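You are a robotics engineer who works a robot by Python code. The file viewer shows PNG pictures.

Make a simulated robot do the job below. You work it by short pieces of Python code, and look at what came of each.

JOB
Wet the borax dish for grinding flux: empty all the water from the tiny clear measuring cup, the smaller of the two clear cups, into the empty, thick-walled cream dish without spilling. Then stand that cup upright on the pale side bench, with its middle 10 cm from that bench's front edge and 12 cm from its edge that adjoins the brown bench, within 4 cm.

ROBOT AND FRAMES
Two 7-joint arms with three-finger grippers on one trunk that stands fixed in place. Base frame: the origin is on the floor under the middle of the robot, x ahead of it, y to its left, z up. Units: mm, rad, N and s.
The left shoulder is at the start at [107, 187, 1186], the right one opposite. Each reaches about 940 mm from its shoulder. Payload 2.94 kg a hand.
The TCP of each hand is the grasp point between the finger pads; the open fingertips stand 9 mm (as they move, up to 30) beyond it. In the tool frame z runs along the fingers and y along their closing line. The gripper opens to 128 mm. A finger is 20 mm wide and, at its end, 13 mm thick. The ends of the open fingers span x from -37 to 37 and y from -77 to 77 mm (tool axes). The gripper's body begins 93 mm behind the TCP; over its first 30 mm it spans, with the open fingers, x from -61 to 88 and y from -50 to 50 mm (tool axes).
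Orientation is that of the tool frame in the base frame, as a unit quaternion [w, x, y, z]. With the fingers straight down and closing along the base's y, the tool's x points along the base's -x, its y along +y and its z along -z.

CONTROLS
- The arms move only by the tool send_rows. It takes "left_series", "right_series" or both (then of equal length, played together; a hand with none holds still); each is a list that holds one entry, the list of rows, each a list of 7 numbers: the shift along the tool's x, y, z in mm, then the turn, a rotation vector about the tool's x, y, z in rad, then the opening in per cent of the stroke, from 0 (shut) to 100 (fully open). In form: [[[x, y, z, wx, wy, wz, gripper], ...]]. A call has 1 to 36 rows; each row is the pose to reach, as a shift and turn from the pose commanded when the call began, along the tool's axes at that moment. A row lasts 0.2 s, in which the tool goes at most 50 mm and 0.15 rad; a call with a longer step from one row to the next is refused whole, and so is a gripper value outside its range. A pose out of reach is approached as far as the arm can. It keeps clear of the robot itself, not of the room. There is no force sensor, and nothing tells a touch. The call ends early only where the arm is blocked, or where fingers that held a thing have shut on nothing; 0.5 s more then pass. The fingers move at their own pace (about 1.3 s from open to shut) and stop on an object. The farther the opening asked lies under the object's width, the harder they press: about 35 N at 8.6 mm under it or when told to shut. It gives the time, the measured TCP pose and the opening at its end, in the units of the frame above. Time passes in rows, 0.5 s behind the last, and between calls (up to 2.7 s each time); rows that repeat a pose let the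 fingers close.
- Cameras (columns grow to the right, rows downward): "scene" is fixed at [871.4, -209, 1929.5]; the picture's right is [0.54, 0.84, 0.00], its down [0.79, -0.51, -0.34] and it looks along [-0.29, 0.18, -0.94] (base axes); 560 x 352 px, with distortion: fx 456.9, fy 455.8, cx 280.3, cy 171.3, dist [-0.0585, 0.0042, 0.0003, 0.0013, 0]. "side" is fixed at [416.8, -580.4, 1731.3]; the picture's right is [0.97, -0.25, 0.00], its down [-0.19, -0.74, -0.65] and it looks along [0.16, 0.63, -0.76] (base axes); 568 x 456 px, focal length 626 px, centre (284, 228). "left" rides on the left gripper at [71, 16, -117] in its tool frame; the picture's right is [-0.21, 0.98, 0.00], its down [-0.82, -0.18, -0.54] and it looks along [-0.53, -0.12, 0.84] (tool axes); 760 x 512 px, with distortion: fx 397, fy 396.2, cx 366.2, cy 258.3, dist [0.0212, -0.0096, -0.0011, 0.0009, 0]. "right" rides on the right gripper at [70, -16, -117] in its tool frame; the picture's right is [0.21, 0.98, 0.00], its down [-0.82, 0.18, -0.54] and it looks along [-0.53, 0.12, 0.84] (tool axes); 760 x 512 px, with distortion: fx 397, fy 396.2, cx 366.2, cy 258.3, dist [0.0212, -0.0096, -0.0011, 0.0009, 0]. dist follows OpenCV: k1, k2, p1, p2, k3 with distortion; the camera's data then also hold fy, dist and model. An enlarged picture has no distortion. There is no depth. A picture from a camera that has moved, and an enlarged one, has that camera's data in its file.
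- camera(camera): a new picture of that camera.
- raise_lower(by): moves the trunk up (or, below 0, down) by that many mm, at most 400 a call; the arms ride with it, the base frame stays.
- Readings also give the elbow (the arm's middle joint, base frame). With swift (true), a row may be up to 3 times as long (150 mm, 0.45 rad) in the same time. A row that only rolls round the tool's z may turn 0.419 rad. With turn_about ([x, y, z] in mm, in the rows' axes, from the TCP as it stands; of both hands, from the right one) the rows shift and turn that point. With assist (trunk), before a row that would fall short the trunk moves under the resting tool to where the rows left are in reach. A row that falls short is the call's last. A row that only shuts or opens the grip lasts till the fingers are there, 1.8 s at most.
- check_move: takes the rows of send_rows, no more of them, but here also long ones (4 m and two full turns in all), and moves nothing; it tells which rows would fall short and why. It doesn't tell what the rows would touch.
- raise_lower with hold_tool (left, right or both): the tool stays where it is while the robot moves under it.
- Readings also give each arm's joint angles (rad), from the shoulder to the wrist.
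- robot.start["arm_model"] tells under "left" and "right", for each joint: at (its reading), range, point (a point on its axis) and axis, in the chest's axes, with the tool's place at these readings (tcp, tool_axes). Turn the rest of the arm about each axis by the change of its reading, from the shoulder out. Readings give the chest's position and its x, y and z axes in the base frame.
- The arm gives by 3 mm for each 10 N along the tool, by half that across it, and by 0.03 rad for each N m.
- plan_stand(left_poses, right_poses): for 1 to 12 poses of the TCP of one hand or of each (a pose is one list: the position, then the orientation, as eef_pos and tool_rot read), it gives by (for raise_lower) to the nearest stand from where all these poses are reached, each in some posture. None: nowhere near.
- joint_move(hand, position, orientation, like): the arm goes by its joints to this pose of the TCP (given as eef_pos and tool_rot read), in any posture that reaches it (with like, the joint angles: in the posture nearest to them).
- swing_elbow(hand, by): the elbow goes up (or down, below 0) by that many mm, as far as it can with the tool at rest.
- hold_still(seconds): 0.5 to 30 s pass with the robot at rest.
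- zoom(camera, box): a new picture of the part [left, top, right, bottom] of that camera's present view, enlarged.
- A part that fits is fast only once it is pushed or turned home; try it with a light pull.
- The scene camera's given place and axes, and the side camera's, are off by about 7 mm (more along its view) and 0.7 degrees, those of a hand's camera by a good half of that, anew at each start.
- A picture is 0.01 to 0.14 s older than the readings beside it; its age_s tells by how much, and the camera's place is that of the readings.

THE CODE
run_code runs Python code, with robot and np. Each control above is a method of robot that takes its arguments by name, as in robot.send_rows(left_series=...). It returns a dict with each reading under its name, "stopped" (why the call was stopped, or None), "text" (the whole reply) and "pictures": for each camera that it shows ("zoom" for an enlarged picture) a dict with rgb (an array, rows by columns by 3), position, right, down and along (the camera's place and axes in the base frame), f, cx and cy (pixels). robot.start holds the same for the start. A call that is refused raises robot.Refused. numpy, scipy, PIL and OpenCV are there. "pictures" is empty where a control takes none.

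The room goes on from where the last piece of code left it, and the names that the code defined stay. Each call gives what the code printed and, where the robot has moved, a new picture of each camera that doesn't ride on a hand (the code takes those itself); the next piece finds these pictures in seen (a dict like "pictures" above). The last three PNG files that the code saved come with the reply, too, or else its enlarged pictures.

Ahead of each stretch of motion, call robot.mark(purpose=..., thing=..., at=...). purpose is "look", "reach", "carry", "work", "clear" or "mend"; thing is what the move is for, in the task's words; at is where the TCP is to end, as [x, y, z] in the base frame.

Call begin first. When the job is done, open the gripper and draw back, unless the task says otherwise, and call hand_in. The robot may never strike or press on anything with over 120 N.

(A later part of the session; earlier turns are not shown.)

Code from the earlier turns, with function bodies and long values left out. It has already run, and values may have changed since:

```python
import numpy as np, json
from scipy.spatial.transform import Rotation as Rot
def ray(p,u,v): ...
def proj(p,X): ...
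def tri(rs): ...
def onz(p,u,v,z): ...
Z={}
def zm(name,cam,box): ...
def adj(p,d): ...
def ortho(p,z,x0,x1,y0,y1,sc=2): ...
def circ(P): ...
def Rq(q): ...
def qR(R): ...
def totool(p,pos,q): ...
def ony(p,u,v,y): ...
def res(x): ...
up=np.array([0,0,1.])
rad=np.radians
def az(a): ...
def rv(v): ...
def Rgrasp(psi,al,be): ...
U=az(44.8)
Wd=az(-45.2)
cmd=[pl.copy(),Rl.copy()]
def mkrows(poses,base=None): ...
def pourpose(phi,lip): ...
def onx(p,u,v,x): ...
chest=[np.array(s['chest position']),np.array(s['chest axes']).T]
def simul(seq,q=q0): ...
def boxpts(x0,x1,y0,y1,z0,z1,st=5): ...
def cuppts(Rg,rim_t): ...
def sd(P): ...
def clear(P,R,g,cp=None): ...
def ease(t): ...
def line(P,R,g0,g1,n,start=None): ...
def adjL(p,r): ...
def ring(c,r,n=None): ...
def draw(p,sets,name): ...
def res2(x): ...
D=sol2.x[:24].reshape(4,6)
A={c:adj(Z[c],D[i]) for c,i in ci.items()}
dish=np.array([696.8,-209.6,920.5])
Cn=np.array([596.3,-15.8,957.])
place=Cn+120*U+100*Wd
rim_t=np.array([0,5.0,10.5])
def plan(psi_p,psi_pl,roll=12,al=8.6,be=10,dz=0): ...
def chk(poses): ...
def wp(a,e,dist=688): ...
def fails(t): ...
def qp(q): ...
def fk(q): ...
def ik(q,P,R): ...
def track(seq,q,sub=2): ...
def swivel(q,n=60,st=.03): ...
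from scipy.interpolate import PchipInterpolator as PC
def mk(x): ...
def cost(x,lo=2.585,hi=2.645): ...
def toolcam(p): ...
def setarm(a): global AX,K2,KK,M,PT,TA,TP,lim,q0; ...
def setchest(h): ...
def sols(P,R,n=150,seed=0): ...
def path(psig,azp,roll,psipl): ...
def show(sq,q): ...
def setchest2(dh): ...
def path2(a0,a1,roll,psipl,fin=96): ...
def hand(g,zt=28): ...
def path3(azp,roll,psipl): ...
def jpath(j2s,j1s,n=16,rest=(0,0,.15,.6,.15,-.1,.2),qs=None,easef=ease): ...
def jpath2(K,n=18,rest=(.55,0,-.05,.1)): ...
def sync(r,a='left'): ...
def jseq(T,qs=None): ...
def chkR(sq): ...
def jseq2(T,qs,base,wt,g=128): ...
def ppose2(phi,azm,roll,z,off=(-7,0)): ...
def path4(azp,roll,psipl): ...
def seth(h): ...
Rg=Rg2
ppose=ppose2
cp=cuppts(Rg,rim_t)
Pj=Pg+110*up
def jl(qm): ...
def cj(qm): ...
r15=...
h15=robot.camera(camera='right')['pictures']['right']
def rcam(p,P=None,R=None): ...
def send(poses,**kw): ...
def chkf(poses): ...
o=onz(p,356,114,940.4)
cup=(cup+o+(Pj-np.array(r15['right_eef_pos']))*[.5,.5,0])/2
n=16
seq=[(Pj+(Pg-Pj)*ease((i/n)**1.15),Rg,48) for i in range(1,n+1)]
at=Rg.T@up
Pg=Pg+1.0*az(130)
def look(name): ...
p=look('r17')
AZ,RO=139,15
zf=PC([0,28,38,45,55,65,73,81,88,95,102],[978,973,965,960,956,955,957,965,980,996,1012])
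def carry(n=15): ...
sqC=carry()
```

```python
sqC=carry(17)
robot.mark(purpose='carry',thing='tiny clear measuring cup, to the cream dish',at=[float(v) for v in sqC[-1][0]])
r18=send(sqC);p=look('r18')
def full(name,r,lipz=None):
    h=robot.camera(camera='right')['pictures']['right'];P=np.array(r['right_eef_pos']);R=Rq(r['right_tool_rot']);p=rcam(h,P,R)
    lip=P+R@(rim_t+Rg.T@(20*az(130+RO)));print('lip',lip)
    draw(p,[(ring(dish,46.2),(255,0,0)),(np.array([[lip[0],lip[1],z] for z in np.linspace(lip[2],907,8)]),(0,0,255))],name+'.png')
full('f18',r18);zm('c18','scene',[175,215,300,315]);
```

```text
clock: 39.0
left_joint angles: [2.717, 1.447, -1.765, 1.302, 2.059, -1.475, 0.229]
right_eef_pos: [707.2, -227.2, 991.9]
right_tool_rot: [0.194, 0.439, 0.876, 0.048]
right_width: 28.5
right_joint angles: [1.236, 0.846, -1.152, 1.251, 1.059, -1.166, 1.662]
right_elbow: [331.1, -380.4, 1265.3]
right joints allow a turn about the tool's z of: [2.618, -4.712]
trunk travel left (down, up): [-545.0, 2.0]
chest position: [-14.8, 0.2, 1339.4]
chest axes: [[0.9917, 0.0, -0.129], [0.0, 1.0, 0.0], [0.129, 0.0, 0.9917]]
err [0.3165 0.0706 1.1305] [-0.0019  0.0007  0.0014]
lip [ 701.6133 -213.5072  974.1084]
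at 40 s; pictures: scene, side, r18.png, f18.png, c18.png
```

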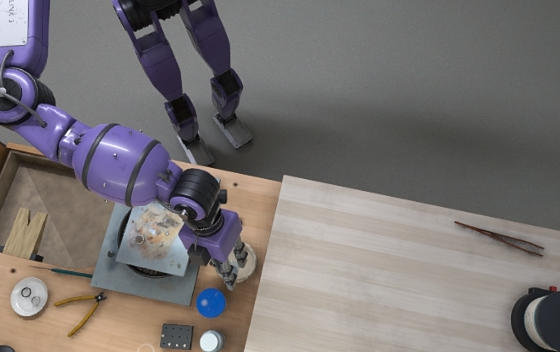

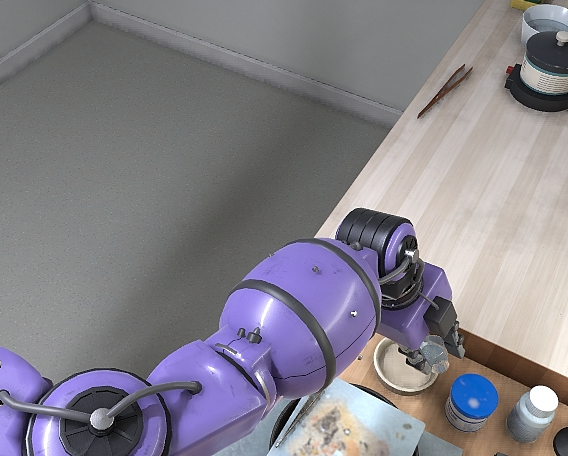

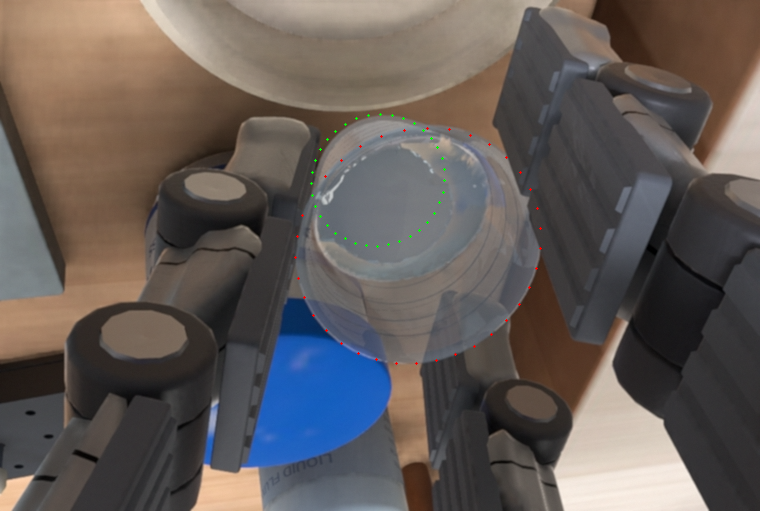

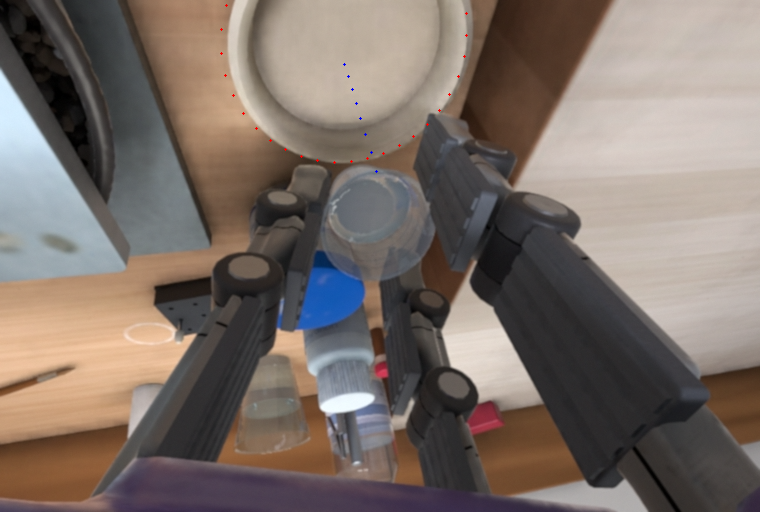

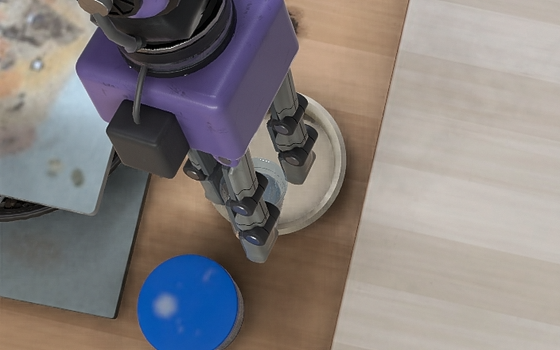

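```python
phs=PC([0,2,6,28,33,35],[28,31,41,80,89,90])(np.arange(1,36))
def pp(ph):return ppose(ph,AZ,RO,float(zf(ph)),(np.interp(ph,[28,42,78,90],[-6,0,0,-3]),np.interp(ph,[28,42],[0,1.5])))
sqP=[pp(ph) for ph in phs]
print([min(list(clear(P,R,29,cp).values())+[22]) for P,R,g in sqP]);t=chkf(sqP);print(t)
if not fails(t):
    robot.mark(purpose='work',thing='water from the tiny cup into the cream dish',at=[float(v) for v in sqP[-1][0]])
    r19=send(sqP);p=look('r19');zm('c19','scene',[175,215,300,315]);zm('s19','side',[340,300,480,420])
```

```text
[17, 17, 16, 15, 14, 14, 13, 13, 14, 14, 14, 15, 15, 16, 16, 16, 16, 15, 15, 16, 16, 17, 17, 18, 19, 21, 20, 18, 17, 17, 17, 18, 18, 18, 19]
every row is in reach
clock: 46.9
left_joint angles: [2.717, 1.449, -1.765, 1.302, 2.058, -1.477, 0.229]
right_eef_pos: [689.3, -208.3, 1004.7]
right_tool_rot: [0.656, 0.292, 0.692, -0.08]
right_width: 28.5
right_joint angles: [1.143, 0.688, -1.527, 1.464, -0.222, -1.566, 2.335]
right_elbow: [330.9, -340.8, 1197.0]
right joints allow a turn about the tool's z of: [1.571, -2.618]
trunk travel left (down, up): [-545.0, 2.0]
chest position: [-14.8, 0.3, 1339.7]
chest axes: [[0.9915, 0.0, -0.1304], [0.0, 1.0, 0.0], [0.1304, 0.0, 0.9915]]
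err [0.824  0.9816 0.204 ] [ 0.0032 -0.0024  0.005 ]
at 47 s; pictures: scene, side, r19.png, c19.png, s19.png
```

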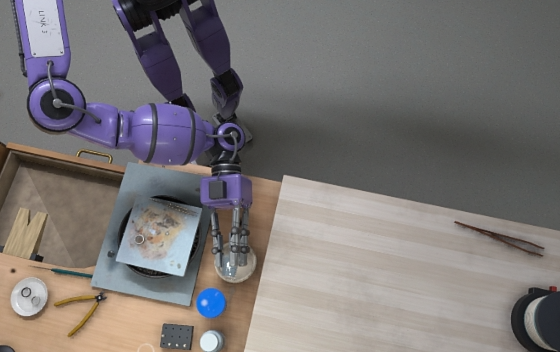

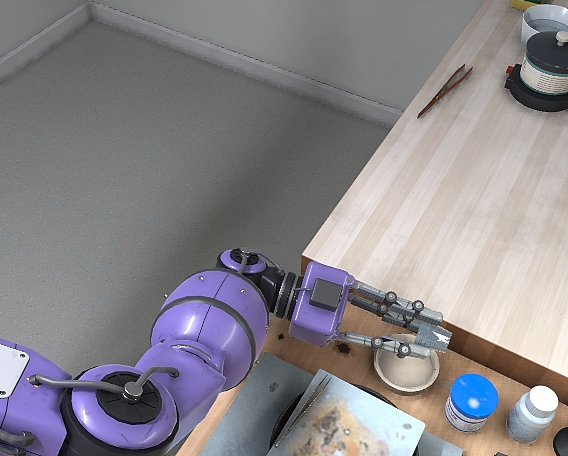

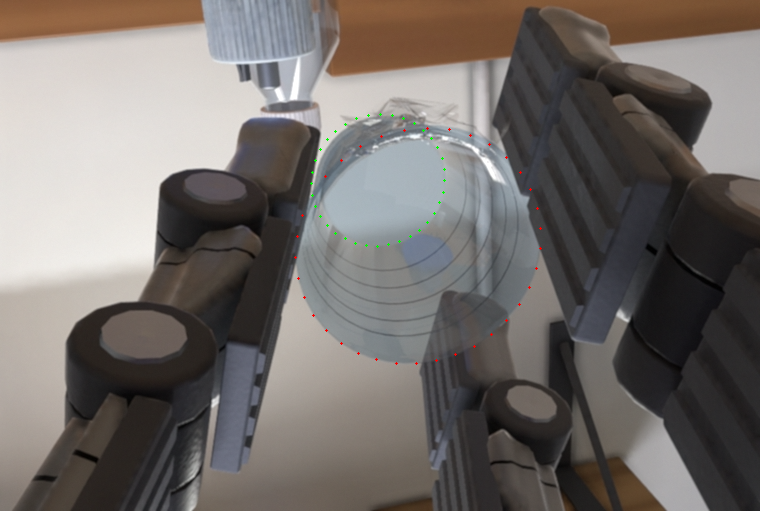

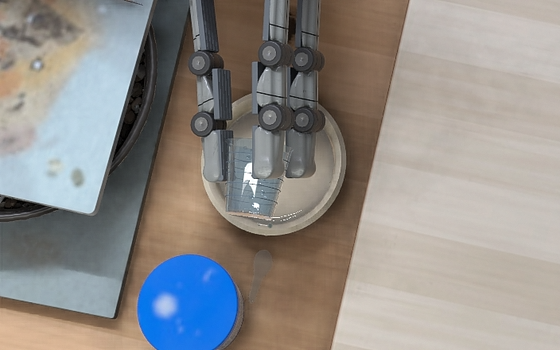

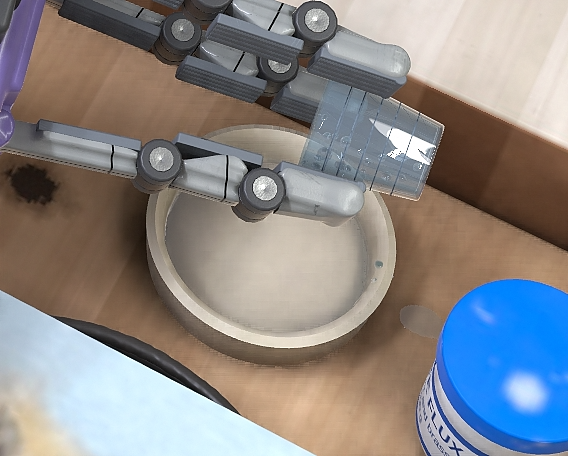

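```python
zm('c20','scene',[195,240,275,310]);zm('s20','side',[385,315,465,400]);p=look('r20')
pc=adj(Z['c19'],D[3]);ps_=adj(Z['s19'],D[2])
for uv in[(263,248),(263,263),(253,303),(252,263),(273,263)]:
    o=onz(pc,*uv,900)-dish;print(uv,round(o@az(AZ),1),round(o@az(AZ-90),1))
for z in(910,930,950,970):o=onz(ps_,379,264,z)-dish;print('drop',z,round(o@az(AZ),1),round(o@az(AZ-90),1))
```

```text
(263, 248) -51.7 1.1
(263, 263) -60.8 2.8
(253, 303) -85.7 0.8
(252, 263) -61.8 -4.1
(273, 263) -59.9 9.0
drop 910 -40.2 10.1
drop 930 -40.0 -1.5
drop 950 -39.7 -13.1
drop 970 -39.5 -24.7
at 47 s; pictures: c20.png, s20.png, r20.png
```

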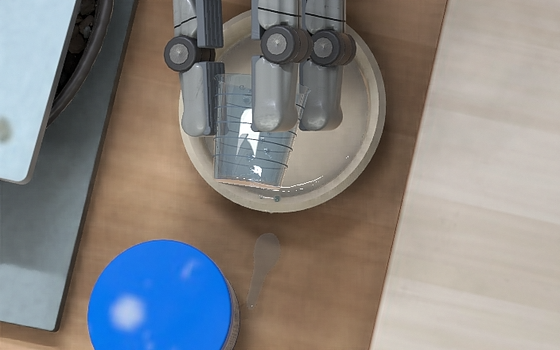

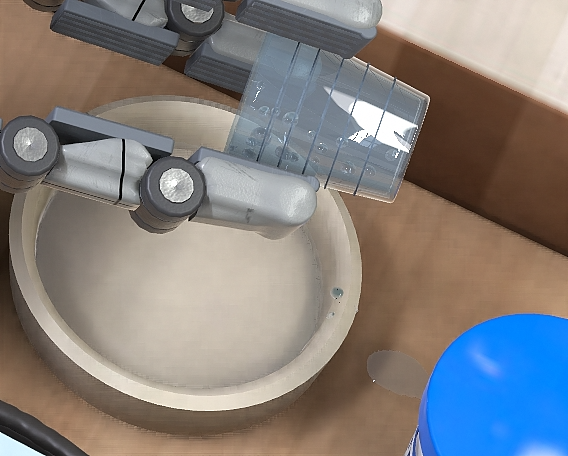

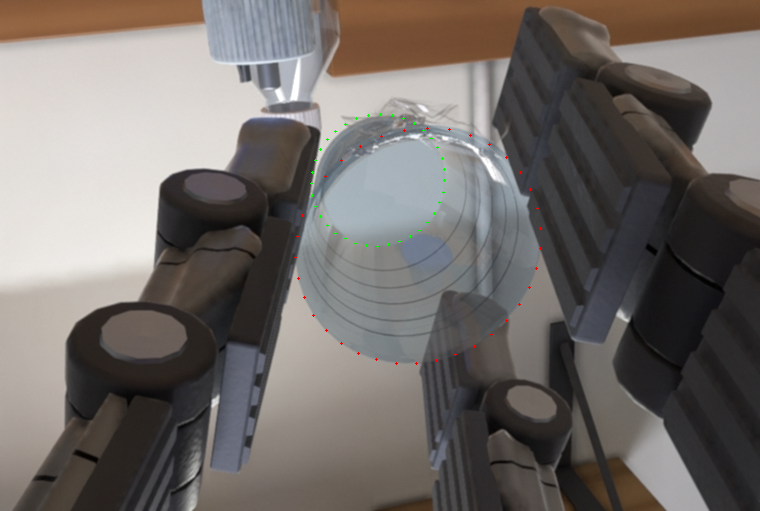

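```python
zf=PC([0,28,38,45,55,65,73,81,88,95,102,110],[978,973,965,960,956,955,957,965,980,995,1010,1029])
P90=sqP[-1][0]
def pe(t):
    ph=90+17*ease(t);return ppose(ph,AZ,RO,float(zf(ph)),(-3+13*ease(min(1,t*1.5)),1.5))
sqE=[pe(t) for t in np.linspace(0,1,10)[1:]]
print([clear(P,R,29,cp) for P,R,g in sqE]);t=chkf(sqE);print(t)
if not fails(t):
    robot.mark(purpose='work',thing='last water from the tiny cup into the cream dish',at=[float(v) for v in sqE[-1][0]])
    r21=send(sqE);r21=robot.hold_still(seconds=2.5);print(r21['clock'])
    p=look('r21');zm('c21','scene',[195,230,285,310]);zm('s21','side',[365,295,465,400])
```

```text
[{'cam-brown': 18}, {'cam-brown': 19}, {'cam-brown': 19}, {'cam-brown': 20}, {'cam-brown': 20}, {'cam-brown': 19}, {'cam-brown': 19}, {'cam-brown': 19}, {'cam-brown': 19}]
every row is in reach
clock: 49.5
left_joint angles: [2.714, 1.447, -1.765, 1.302, 2.058, -1.475, 0.229]
right_eef_pos: [675.3, -196.5, 1038.5]
right_tool_rot: [0.755, 0.233, 0.602, -0.115]
right_width: 28.5
right_joint angles: [1.154, 0.62, -1.639, 1.395, -0.44, -1.747, 2.354]
right_elbow: [332.1, -318.3, 1194.0]
right joints allow a turn about the tool's z of: [1.047, -2.967]
trunk travel left (down, up): [-545.0, 2.0]
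chest position: [-14.7, -0.6, 1340.1]
chest axes: [[0.9918, 0.0, -0.1278], [0.0, 1.0, -0.0001], [0.1278, 0.0001, 0.9918]]
err [0.7354 0.6887 0.5067] [-0.002  -0.0035  0.0047]
52.0
at 52 s; pictures: scene, side, r21.png, c21.png, s21.png
```

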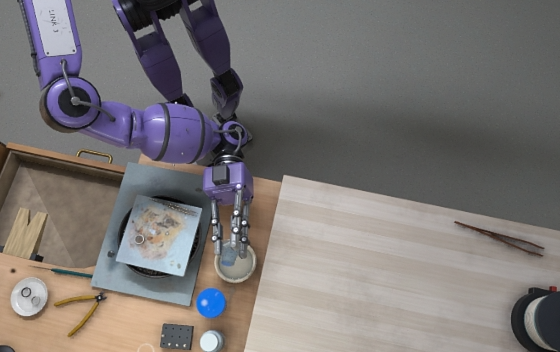

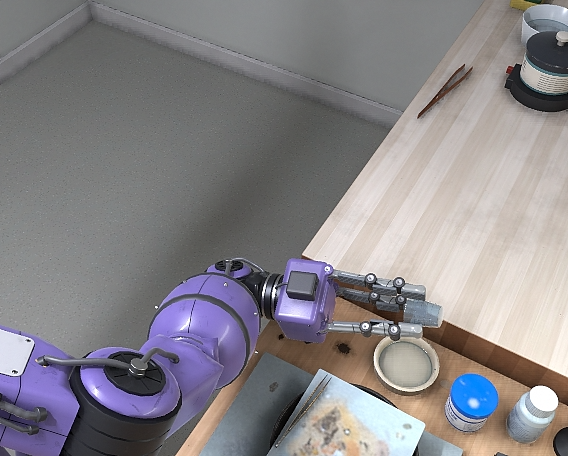

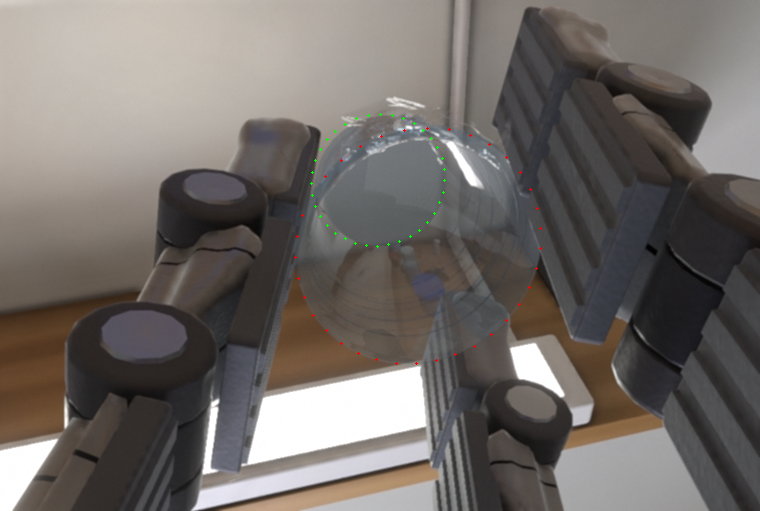

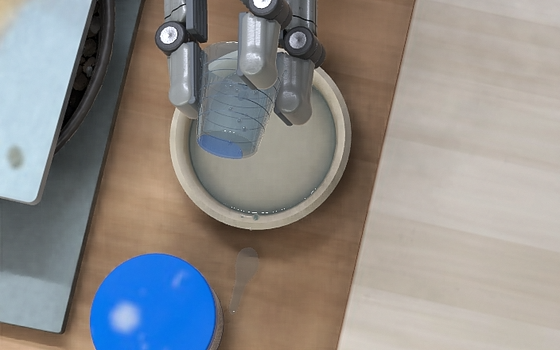

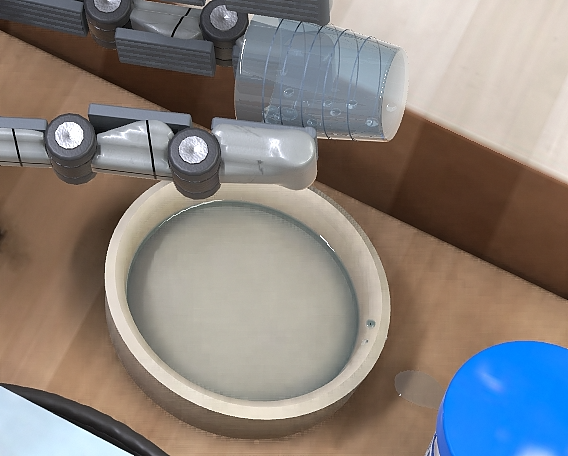

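```python
p15=rcam(h15,np.array(r15['right_eef_pos']),Rq(r15['right_tool_rot']))
for z in(956,958,960,962):
    print(z,[[round(float((onz(p_,*uv,z)-Cn)@U),1) for uv in uvs] for p_,uvs in((p15,[(537,0),(420,484)]),(A['h1'],[(548,10),(571,240)]),(A['zc'],[(355,20),(283,348)]),(A['zs'],[(137,63),(567,260)]),(A['zl'],[(514,189),(423,390)]))])
for z in(897,899,901):
    print(z,[[round(float((onz(p_,*uv,z)-Cn)@U),1) for uv in uvs] for p_,uvs in((p15,[(485,0),(392,480)]),(A['h1'],[(480,0),(499,120)]),(A['zs'],[(134,123),(567,330)]),(A['zr'],[(624,270),(115,509)]))])
qc=np.array(r21['right_joint angles']);chest[:]=[np.array(r21['chest position']),np.array(r21['chest axes']).T]
PL=58;Rp=rv(up*rad(PL-130))@Rg;rimc=np.array([place[0],place[1],cup[2]+59.3]);Pp=rimc-Rp@rim_t;print(place,Pp)
c0=cmd[0]+cmd[1]@rim_t;sqT=[]
for i in range(1,36):
    e=ease(min(1,i/28));e2=ease(np.clip((i-6)/22,0,1));e3=ease(np.clip((i-4)/23,0,1))
    R=ppose(107*(1-e),AZ+(PL+RO-AZ)*e3,RO,0)[1];c=c0+(rimc-c0)*e2
    c[2]=c0[2]+(rimc[2]-c0[2])*ease(np.clip((i-20)/15,0,1))
    sqT.append((c-R@rim_t,R,26))
Q=track(sqT,qc,2)
for k in range(1,35,3):print(sqT[k][0].round(0),Q[k].round(2),clear(*sqT[k][:2],29,cp))
print(max(Rot.from_matrix(a[1].T@b[1]).magnitude() for a,b in zip(sqT,sqT[1:])),chkf(sqT))
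```

```text
956 [[0.1, 2.7], [1.0, -0.3], [-1.7, 0.6], [-0.4, 0.2], [0.1, 0.9]]
958 [[-1.0, 1.5], [-0.1, -1.4], [-1.5, 0.8], [-1.7, -1.2], [0.4, 1.1]]
960 [[-2.2, 0.4], [-1.2, -2.5], [-1.4, 0.9], [-3.1, -2.6], [0.6, 1.4]]
962 [[-3.3, -0.7], [-2.4, -3.6], [-1.3, 1.0], [-4.4, -3.9], [0.9, 1.7]]
897 [[-2.0, 2.6], [-2.1, -2.6], [-2.9, -3.9], [-2.5, 0.0]]
899 [[-2.9, 1.7], [-2.9, -3.4], [-4.2, -5.1], [-4.2, -1.7]]
901 [[-3.7, 0.8], [-3.7, -4.3], [-5.5, -6.4], [-5.9, -3.3]]
[751.9119  -2.201  957.    ] [ 745.4848   -0.2359 1009.2026]
[ 675. -197. 1038.] [ 1.16  0.63 -1.63  1.42 -0.42 -1.74  2.35] {}
[ 674. -197. 1039.] [ 1.17  0.67 -1.57  1.51 -0.31 -1.71  2.31] {}
[ 676. -191. 1041.] [ 1.18  0.67 -1.44  1.55 -0.09 -1.7   2.25] {}
[ 684. -169. 1044.] [ 1.22  0.59 -1.26  1.44  0.17 -1.74  2.2 ] {}
[ 697. -135. 1046.] [ 1.27  0.45 -1.06  1.19  0.39 -1.76  2.2 ] {}
[ 711.  -96. 1048.] [ 1.36  0.31 -0.87  0.88  0.54 -1.72  2.27] {}
[ 725.  -57. 1050.] [ 1.44  0.22 -0.71  0.6   0.65 -1.61  2.36] {}
[ 737.  -25. 1046.] [ 1.47  0.18 -0.61  0.48  0.71 -1.5   2.48] {}
[ 744.   -5. 1036.] [ 1.45  0.17 -0.55  0.49  0.74 -1.42  2.56] {}
[ 745.   -0. 1024.] [ 1.44  0.16 -0.55  0.47  0.74 -1.38  2.56] {'cup-pale': 15}
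[ 745.   -0. 1013.] [ 1.43  0.15 -0.55  0.44  0.74 -1.35  2.55] {'cup-pale': 5}
[ 745.   -0. 1009.] [ 1.43  0.15 -0.55  0.42  0.74 -1.34  2.55] {'fing-pale': 18, 'cup-pale': 1}
0.12458736749088133 every row is in reach
at 52 s; pictures: scene, side
```

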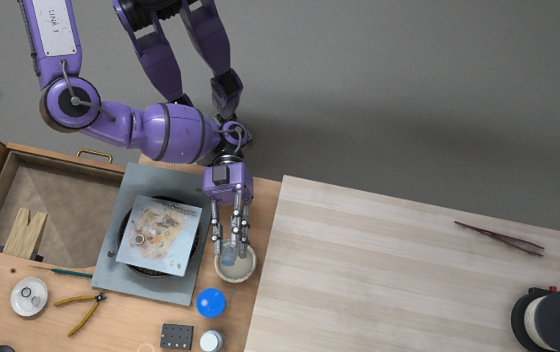

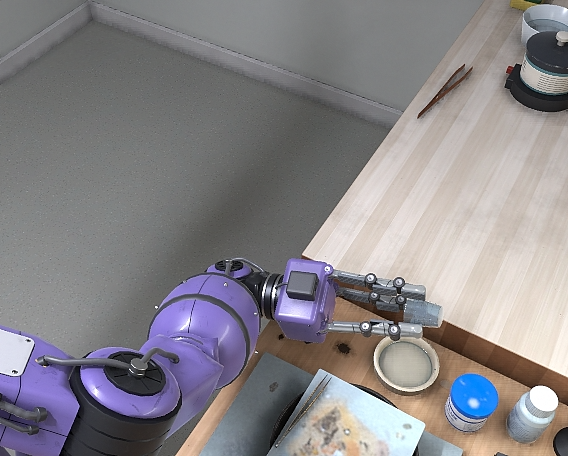

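```python
rimc[2]=cup[2]+59.0;Pp=rimc-Rp@rim_t;sqT=[]
for i in range(1,37):
    e=ease(min(1,i/24));e2=ease(np.clip((i-12)/20,0,1));e3=ease(np.clip((i-9)/20,0,1))
    R=ppose(107*(1-e),AZ+(PL+RO-AZ)*e3,RO,0)[1];c=c0+(rimc-c0)*e2
    c[2]=c0[2]+(rimc[2]-c0[2])*ease(np.clip((i-23)/13,0,1))
    sqT.append((c-R@rim_t,R,26))
Q=track(sqT,qc,2)
for k in range(2,36,3):print(sqT[k][0].round(0),Q[k].round(2),clear(*sqT[k][:2],29,cp))
print(max(Rot.from_matrix(a[1].T@b[1]).magnitude() for a,b in zip(sqT,sqT[1:])),chkf(sqT))
qe=Q[-1]
for j1 in(1.42,1.52):
    js=np.arange(.26,-.2,-.02);t=chkf(sqT[5::6]+[qp([j1,j,qe[2],.25,*qe[4:]]) for j in js]);print(j1,[round(float(js[i-7]),2) if i>6 else -i for i in fails(t)][:5],t[t.find('('):][:70])
```

```text
[ 674. -197. 1039.] [ 1.16  0.65 -1.6   1.46 -0.38 -1.73  2.33] {}
[ 674. -197. 1041.] [ 1.17  0.72 -1.51  1.59 -0.19 -1.66  2.28] {}
[ 675. -197. 1044.] [ 1.19  0.8  -1.37  1.68  0.11 -1.54  2.19] {}
[ 676. -197. 1046.] [ 1.22  0.84 -1.2   1.64  0.5  -1.48  2.09] {}
[ 681. -186. 1049.] [ 1.25  0.78 -1.05  1.43  0.84 -1.5   2.04] {}
[ 693. -156. 1050.] [ 1.28  0.68 -0.92  1.18  1.04 -1.52  2.11] {}
[ 707. -115. 1050.] [ 1.3   0.58 -0.83  1.01  1.11 -1.5   2.29] {}
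[ 722.  -70. 1050.] [ 1.34  0.48 -0.81  0.9   1.08 -1.45  2.52] {}
[ 735.  -31. 1041.] [ 1.4   0.35 -0.83  0.73  1.03 -1.41  2.65] {}
[ 744.   -6. 1027.] [ 1.46  0.25 -0.84  0.54  1.02 -1.34  2.63] {'cup-pale': 19}
[ 745.   -0. 1014.] [ 1.47  0.2  -0.84  0.44  1.02 -1.3   2.6 ] {'cup-pale': 6}
[ 745.   -0. 1009.] [ 1.47  0.19 -0.84  0.42  1.02 -1.29  2.59] {'fing-pale': 18, 'cup-pale': 0}
0.1310860562566151 every row is in reach
1.42 [] h
1.52 [] h
at 52 s; pictures: scene, side
```

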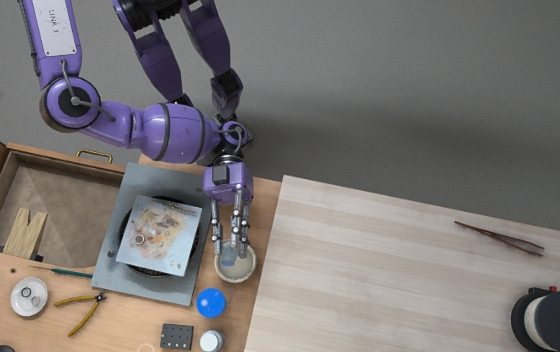

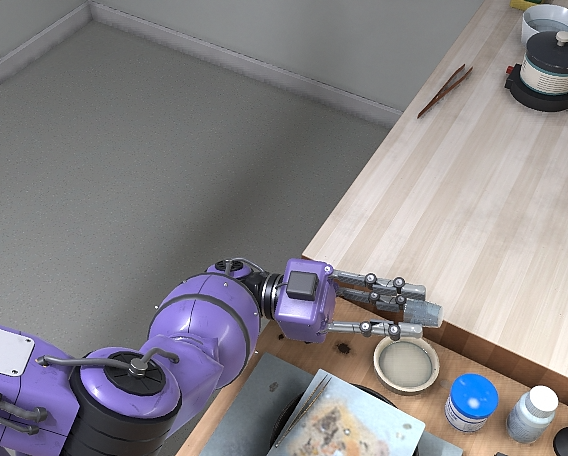

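```python
robot.mark(purpose='carry',thing='tiny clear measuring cup, onto the pale side bench',at=[float(v) for v in Pp])
r22=send(sqT);p=look('r22')
u,v=proj(A['side'],place+20*up)[0];zm('s22','side',[int(u-50),int(v-45),int(u+50),int(v+35)])
u,v=proj(A['scene'],place+20*up)[0];zm('c22','scene',[int(u-50),int(v-35),int(u+45),int(v+30)]);
```

```text
clock: 59.4
left_joint angles: [2.712, 1.447, -1.763, 1.302, 2.058, -1.475, 0.229]
right_eef_pos: [744.9, -0.7, 1008.7]
right_tool_rot: [0.024, 0.868, 0.482, 0.113]
right_width: 28.5
right_joint angles: [1.463, 0.194, -0.812, 0.433, 0.998, -1.295, 2.588]
right_elbow: [382.3, -139.5, 1275.2]
right joints allow a turn about the tool's z of: [0.349, -5.585]
trunk travel left (down, up): [-545.0, 2.0]
chest position: [-15.2, -0.7, 1340.2]
chest axes: [[0.992, 0.0, -0.1266], [0.0, 1.0, 0.0], [0.1266, 0.0, 0.992]]
err [-0.5848 -0.4641 -0.2026] [-0.0006 -0.0037  0.0013]
at 59 s; pictures: scene, side, r22.png, s22.png, c22.png
```

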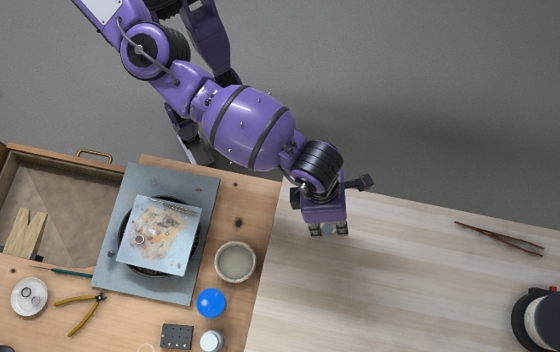

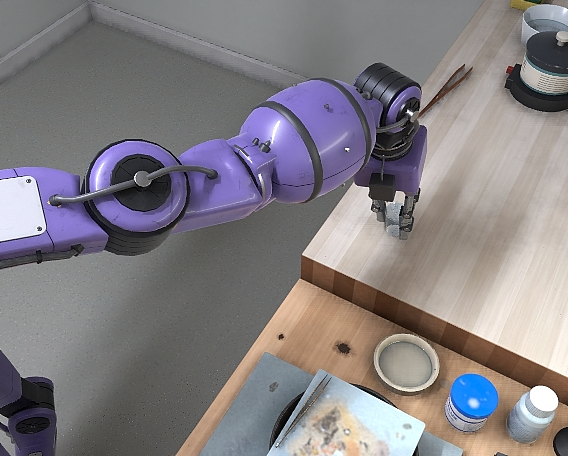

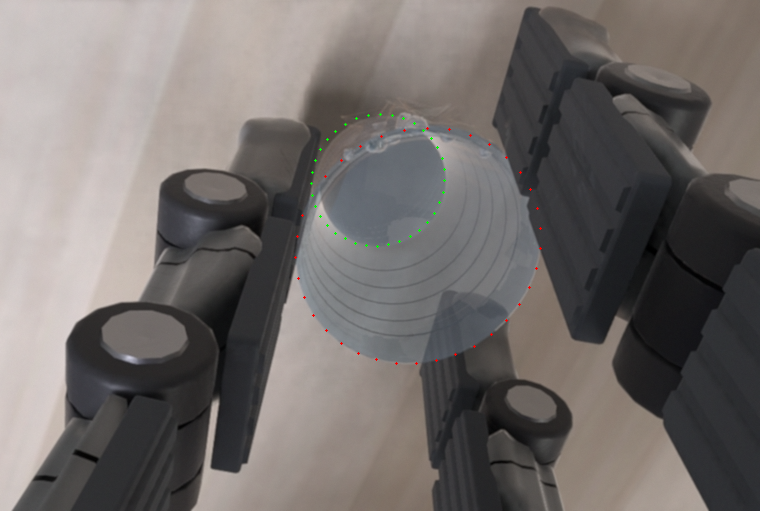

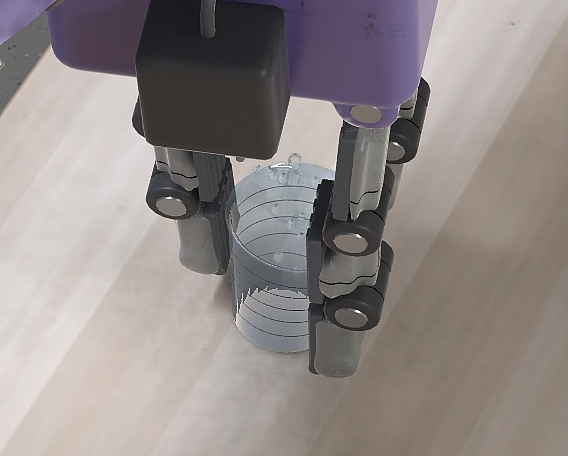

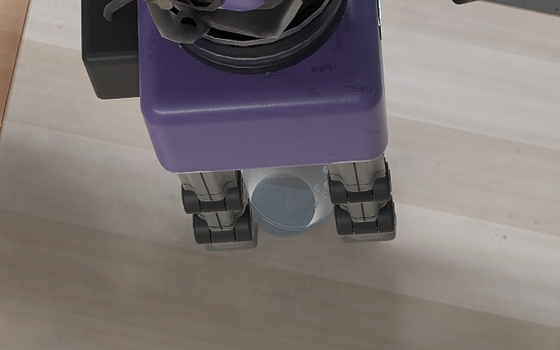

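```python
qc=np.array(r22['right_joint angles']);Pe=np.array([560,-70,1110.]);Re=rv(up*rad(25))@Rp
sqR=[(Pp,Rp,36),(Pp,Rp,56)]
n=17
for i in range(1,n+1):
    e=ease(np.clip((i-4)/(n-4),0,1));P=Pp+(Pe-Pp)*e;P[2]=Pp[2]+(Pe[2]-Pp[2])*ease(min(1,i/11))
    sqR.append((P,rv(up*rad(25*e))@Rp,56+72*np.clip((i-2)/8,0,1)))
Q=track(sqR,qc,2);print(Q[:,0].round(2));print(np.array([x[0]-Pp for x in sqR[:10]]).round(0));t=chkf(sqR);print(t)
if not fails(t) and Q[:,0].max()<1.6:
    robot.mark(purpose='clear',thing='tiny clear measuring cup',at=[float(v) for v in Pe])
    r23=send(sqR)
    zm('s23','side',[280,170,520,410]);zm('c23','scene',[190,165,390,310]);zm('s24','side',[360,185,430,250])
```

```text
[1.47 1.47 1.47 1.47 1.47 1.48 1.47 1.45 1.42 1.39 1.35 1.32 1.28 1.24
 1.2  1.18 1.15 1.14 1.13]
[[  0.   0.   0.]
 [  0.   0.   0.]
 [  0.   0.   2.]
 [  0.   0.   9.]
 [  0.   0.  18.]
 [  0.   0.  30.]
 [ -3.  -1.  44.]
 [-12.  -4.  57.]
 [-25.  -9.  71.]
 [-42. -16.  83.]]
every row is in reach
clock: 64.3
left_joint angles: [2.716, 1.449, -1.761, 1.302, 2.058, -1.477, 0.229]
right_eef_pos: [559.7, -69.8, 1110.1]
right_tool_rot: [-0.002, 0.744, 0.659, 0.113]
right_width: 127.7
right_joint angles: [1.155, 0.764, -0.733, 1.733, 1.215, -1.688, 2.712]
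right_elbow: [330.0, -365.7, 1242.3]
right joints allow a turn about the tool's z of: [0.349, -5.76]
trunk travel left (down, up): [-545.0, 2.0]
chest position: [-14.2, -0.7, 1339.7]
chest axes: [[0.9915, 0.0, -0.13], [0.0, 1.0, 0.0], [0.13, 0.0, 0.9915]]
err [-0.3  0.2  0.1] [-0.0009  0.0016  0.0012]
at 64 s; pictures: scene, side, s23.png, c23.png, s24.png
```

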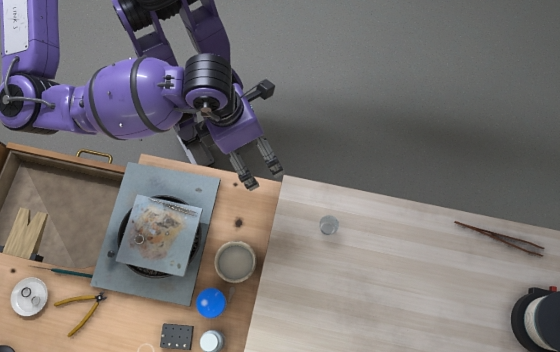

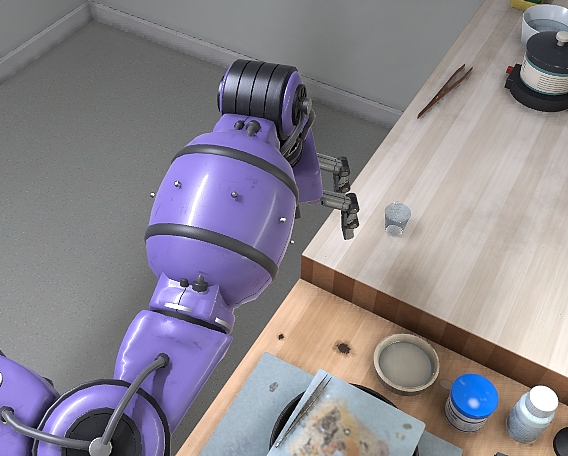

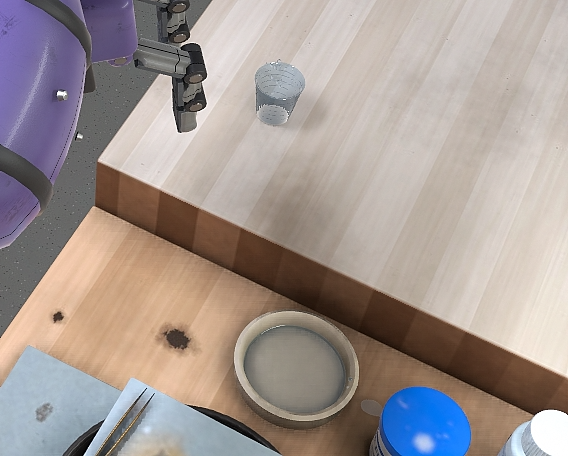

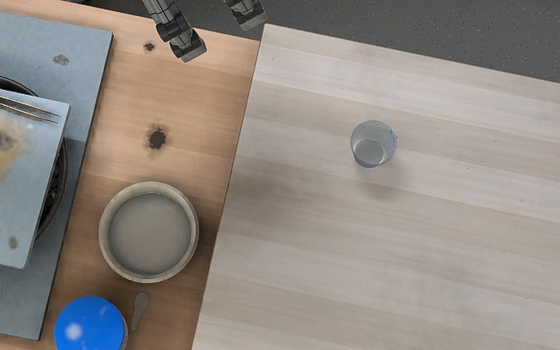

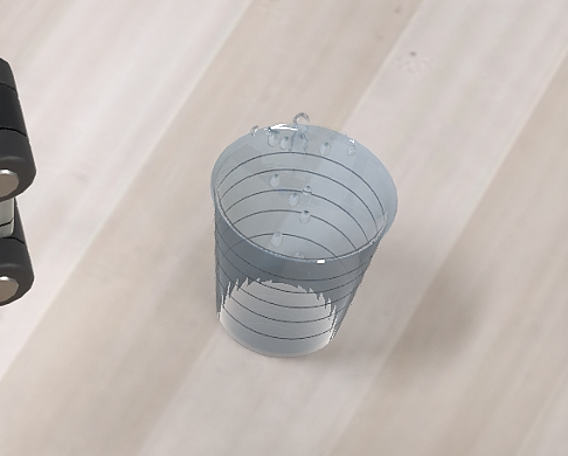

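```python
pc=adj(Z['c23'],D[3]);ps_=adj(Z['s24'],D[2])
X,e=tri([ray(pc,374,142),ray(ps_,303,193)]);print(X,e,'from side edge',(X-Cn)@U,'from front edge',(X-Cn)@Wd)
a,b,c=[onz(pc,*uv,957.5) for uv in[(265,24),(559,78),(192,349)]];m=onz(pc,370,152,957.5)
print([round(float(np.linalg.norm(np.cross(m-a,(k-a)/np.linalg.norm(k-a)))),1) for k in(b,c)])
print('dish',onz(pc,149,232,920.5),dish)
```

```text
[751.1039  -5.4358 997.9828] [0.9, 0.9] from side edge 117.14733737520011 from front edge 101.72600005503304
[102.1, 118.2]
dish [ 697.3844 -208.8617  920.5   ] [ 696.8 -209.6  920.5]
at 64 s; pictures: none, as the robot has not moved
```

Request:
hand_in()

```text
Handed in.
```

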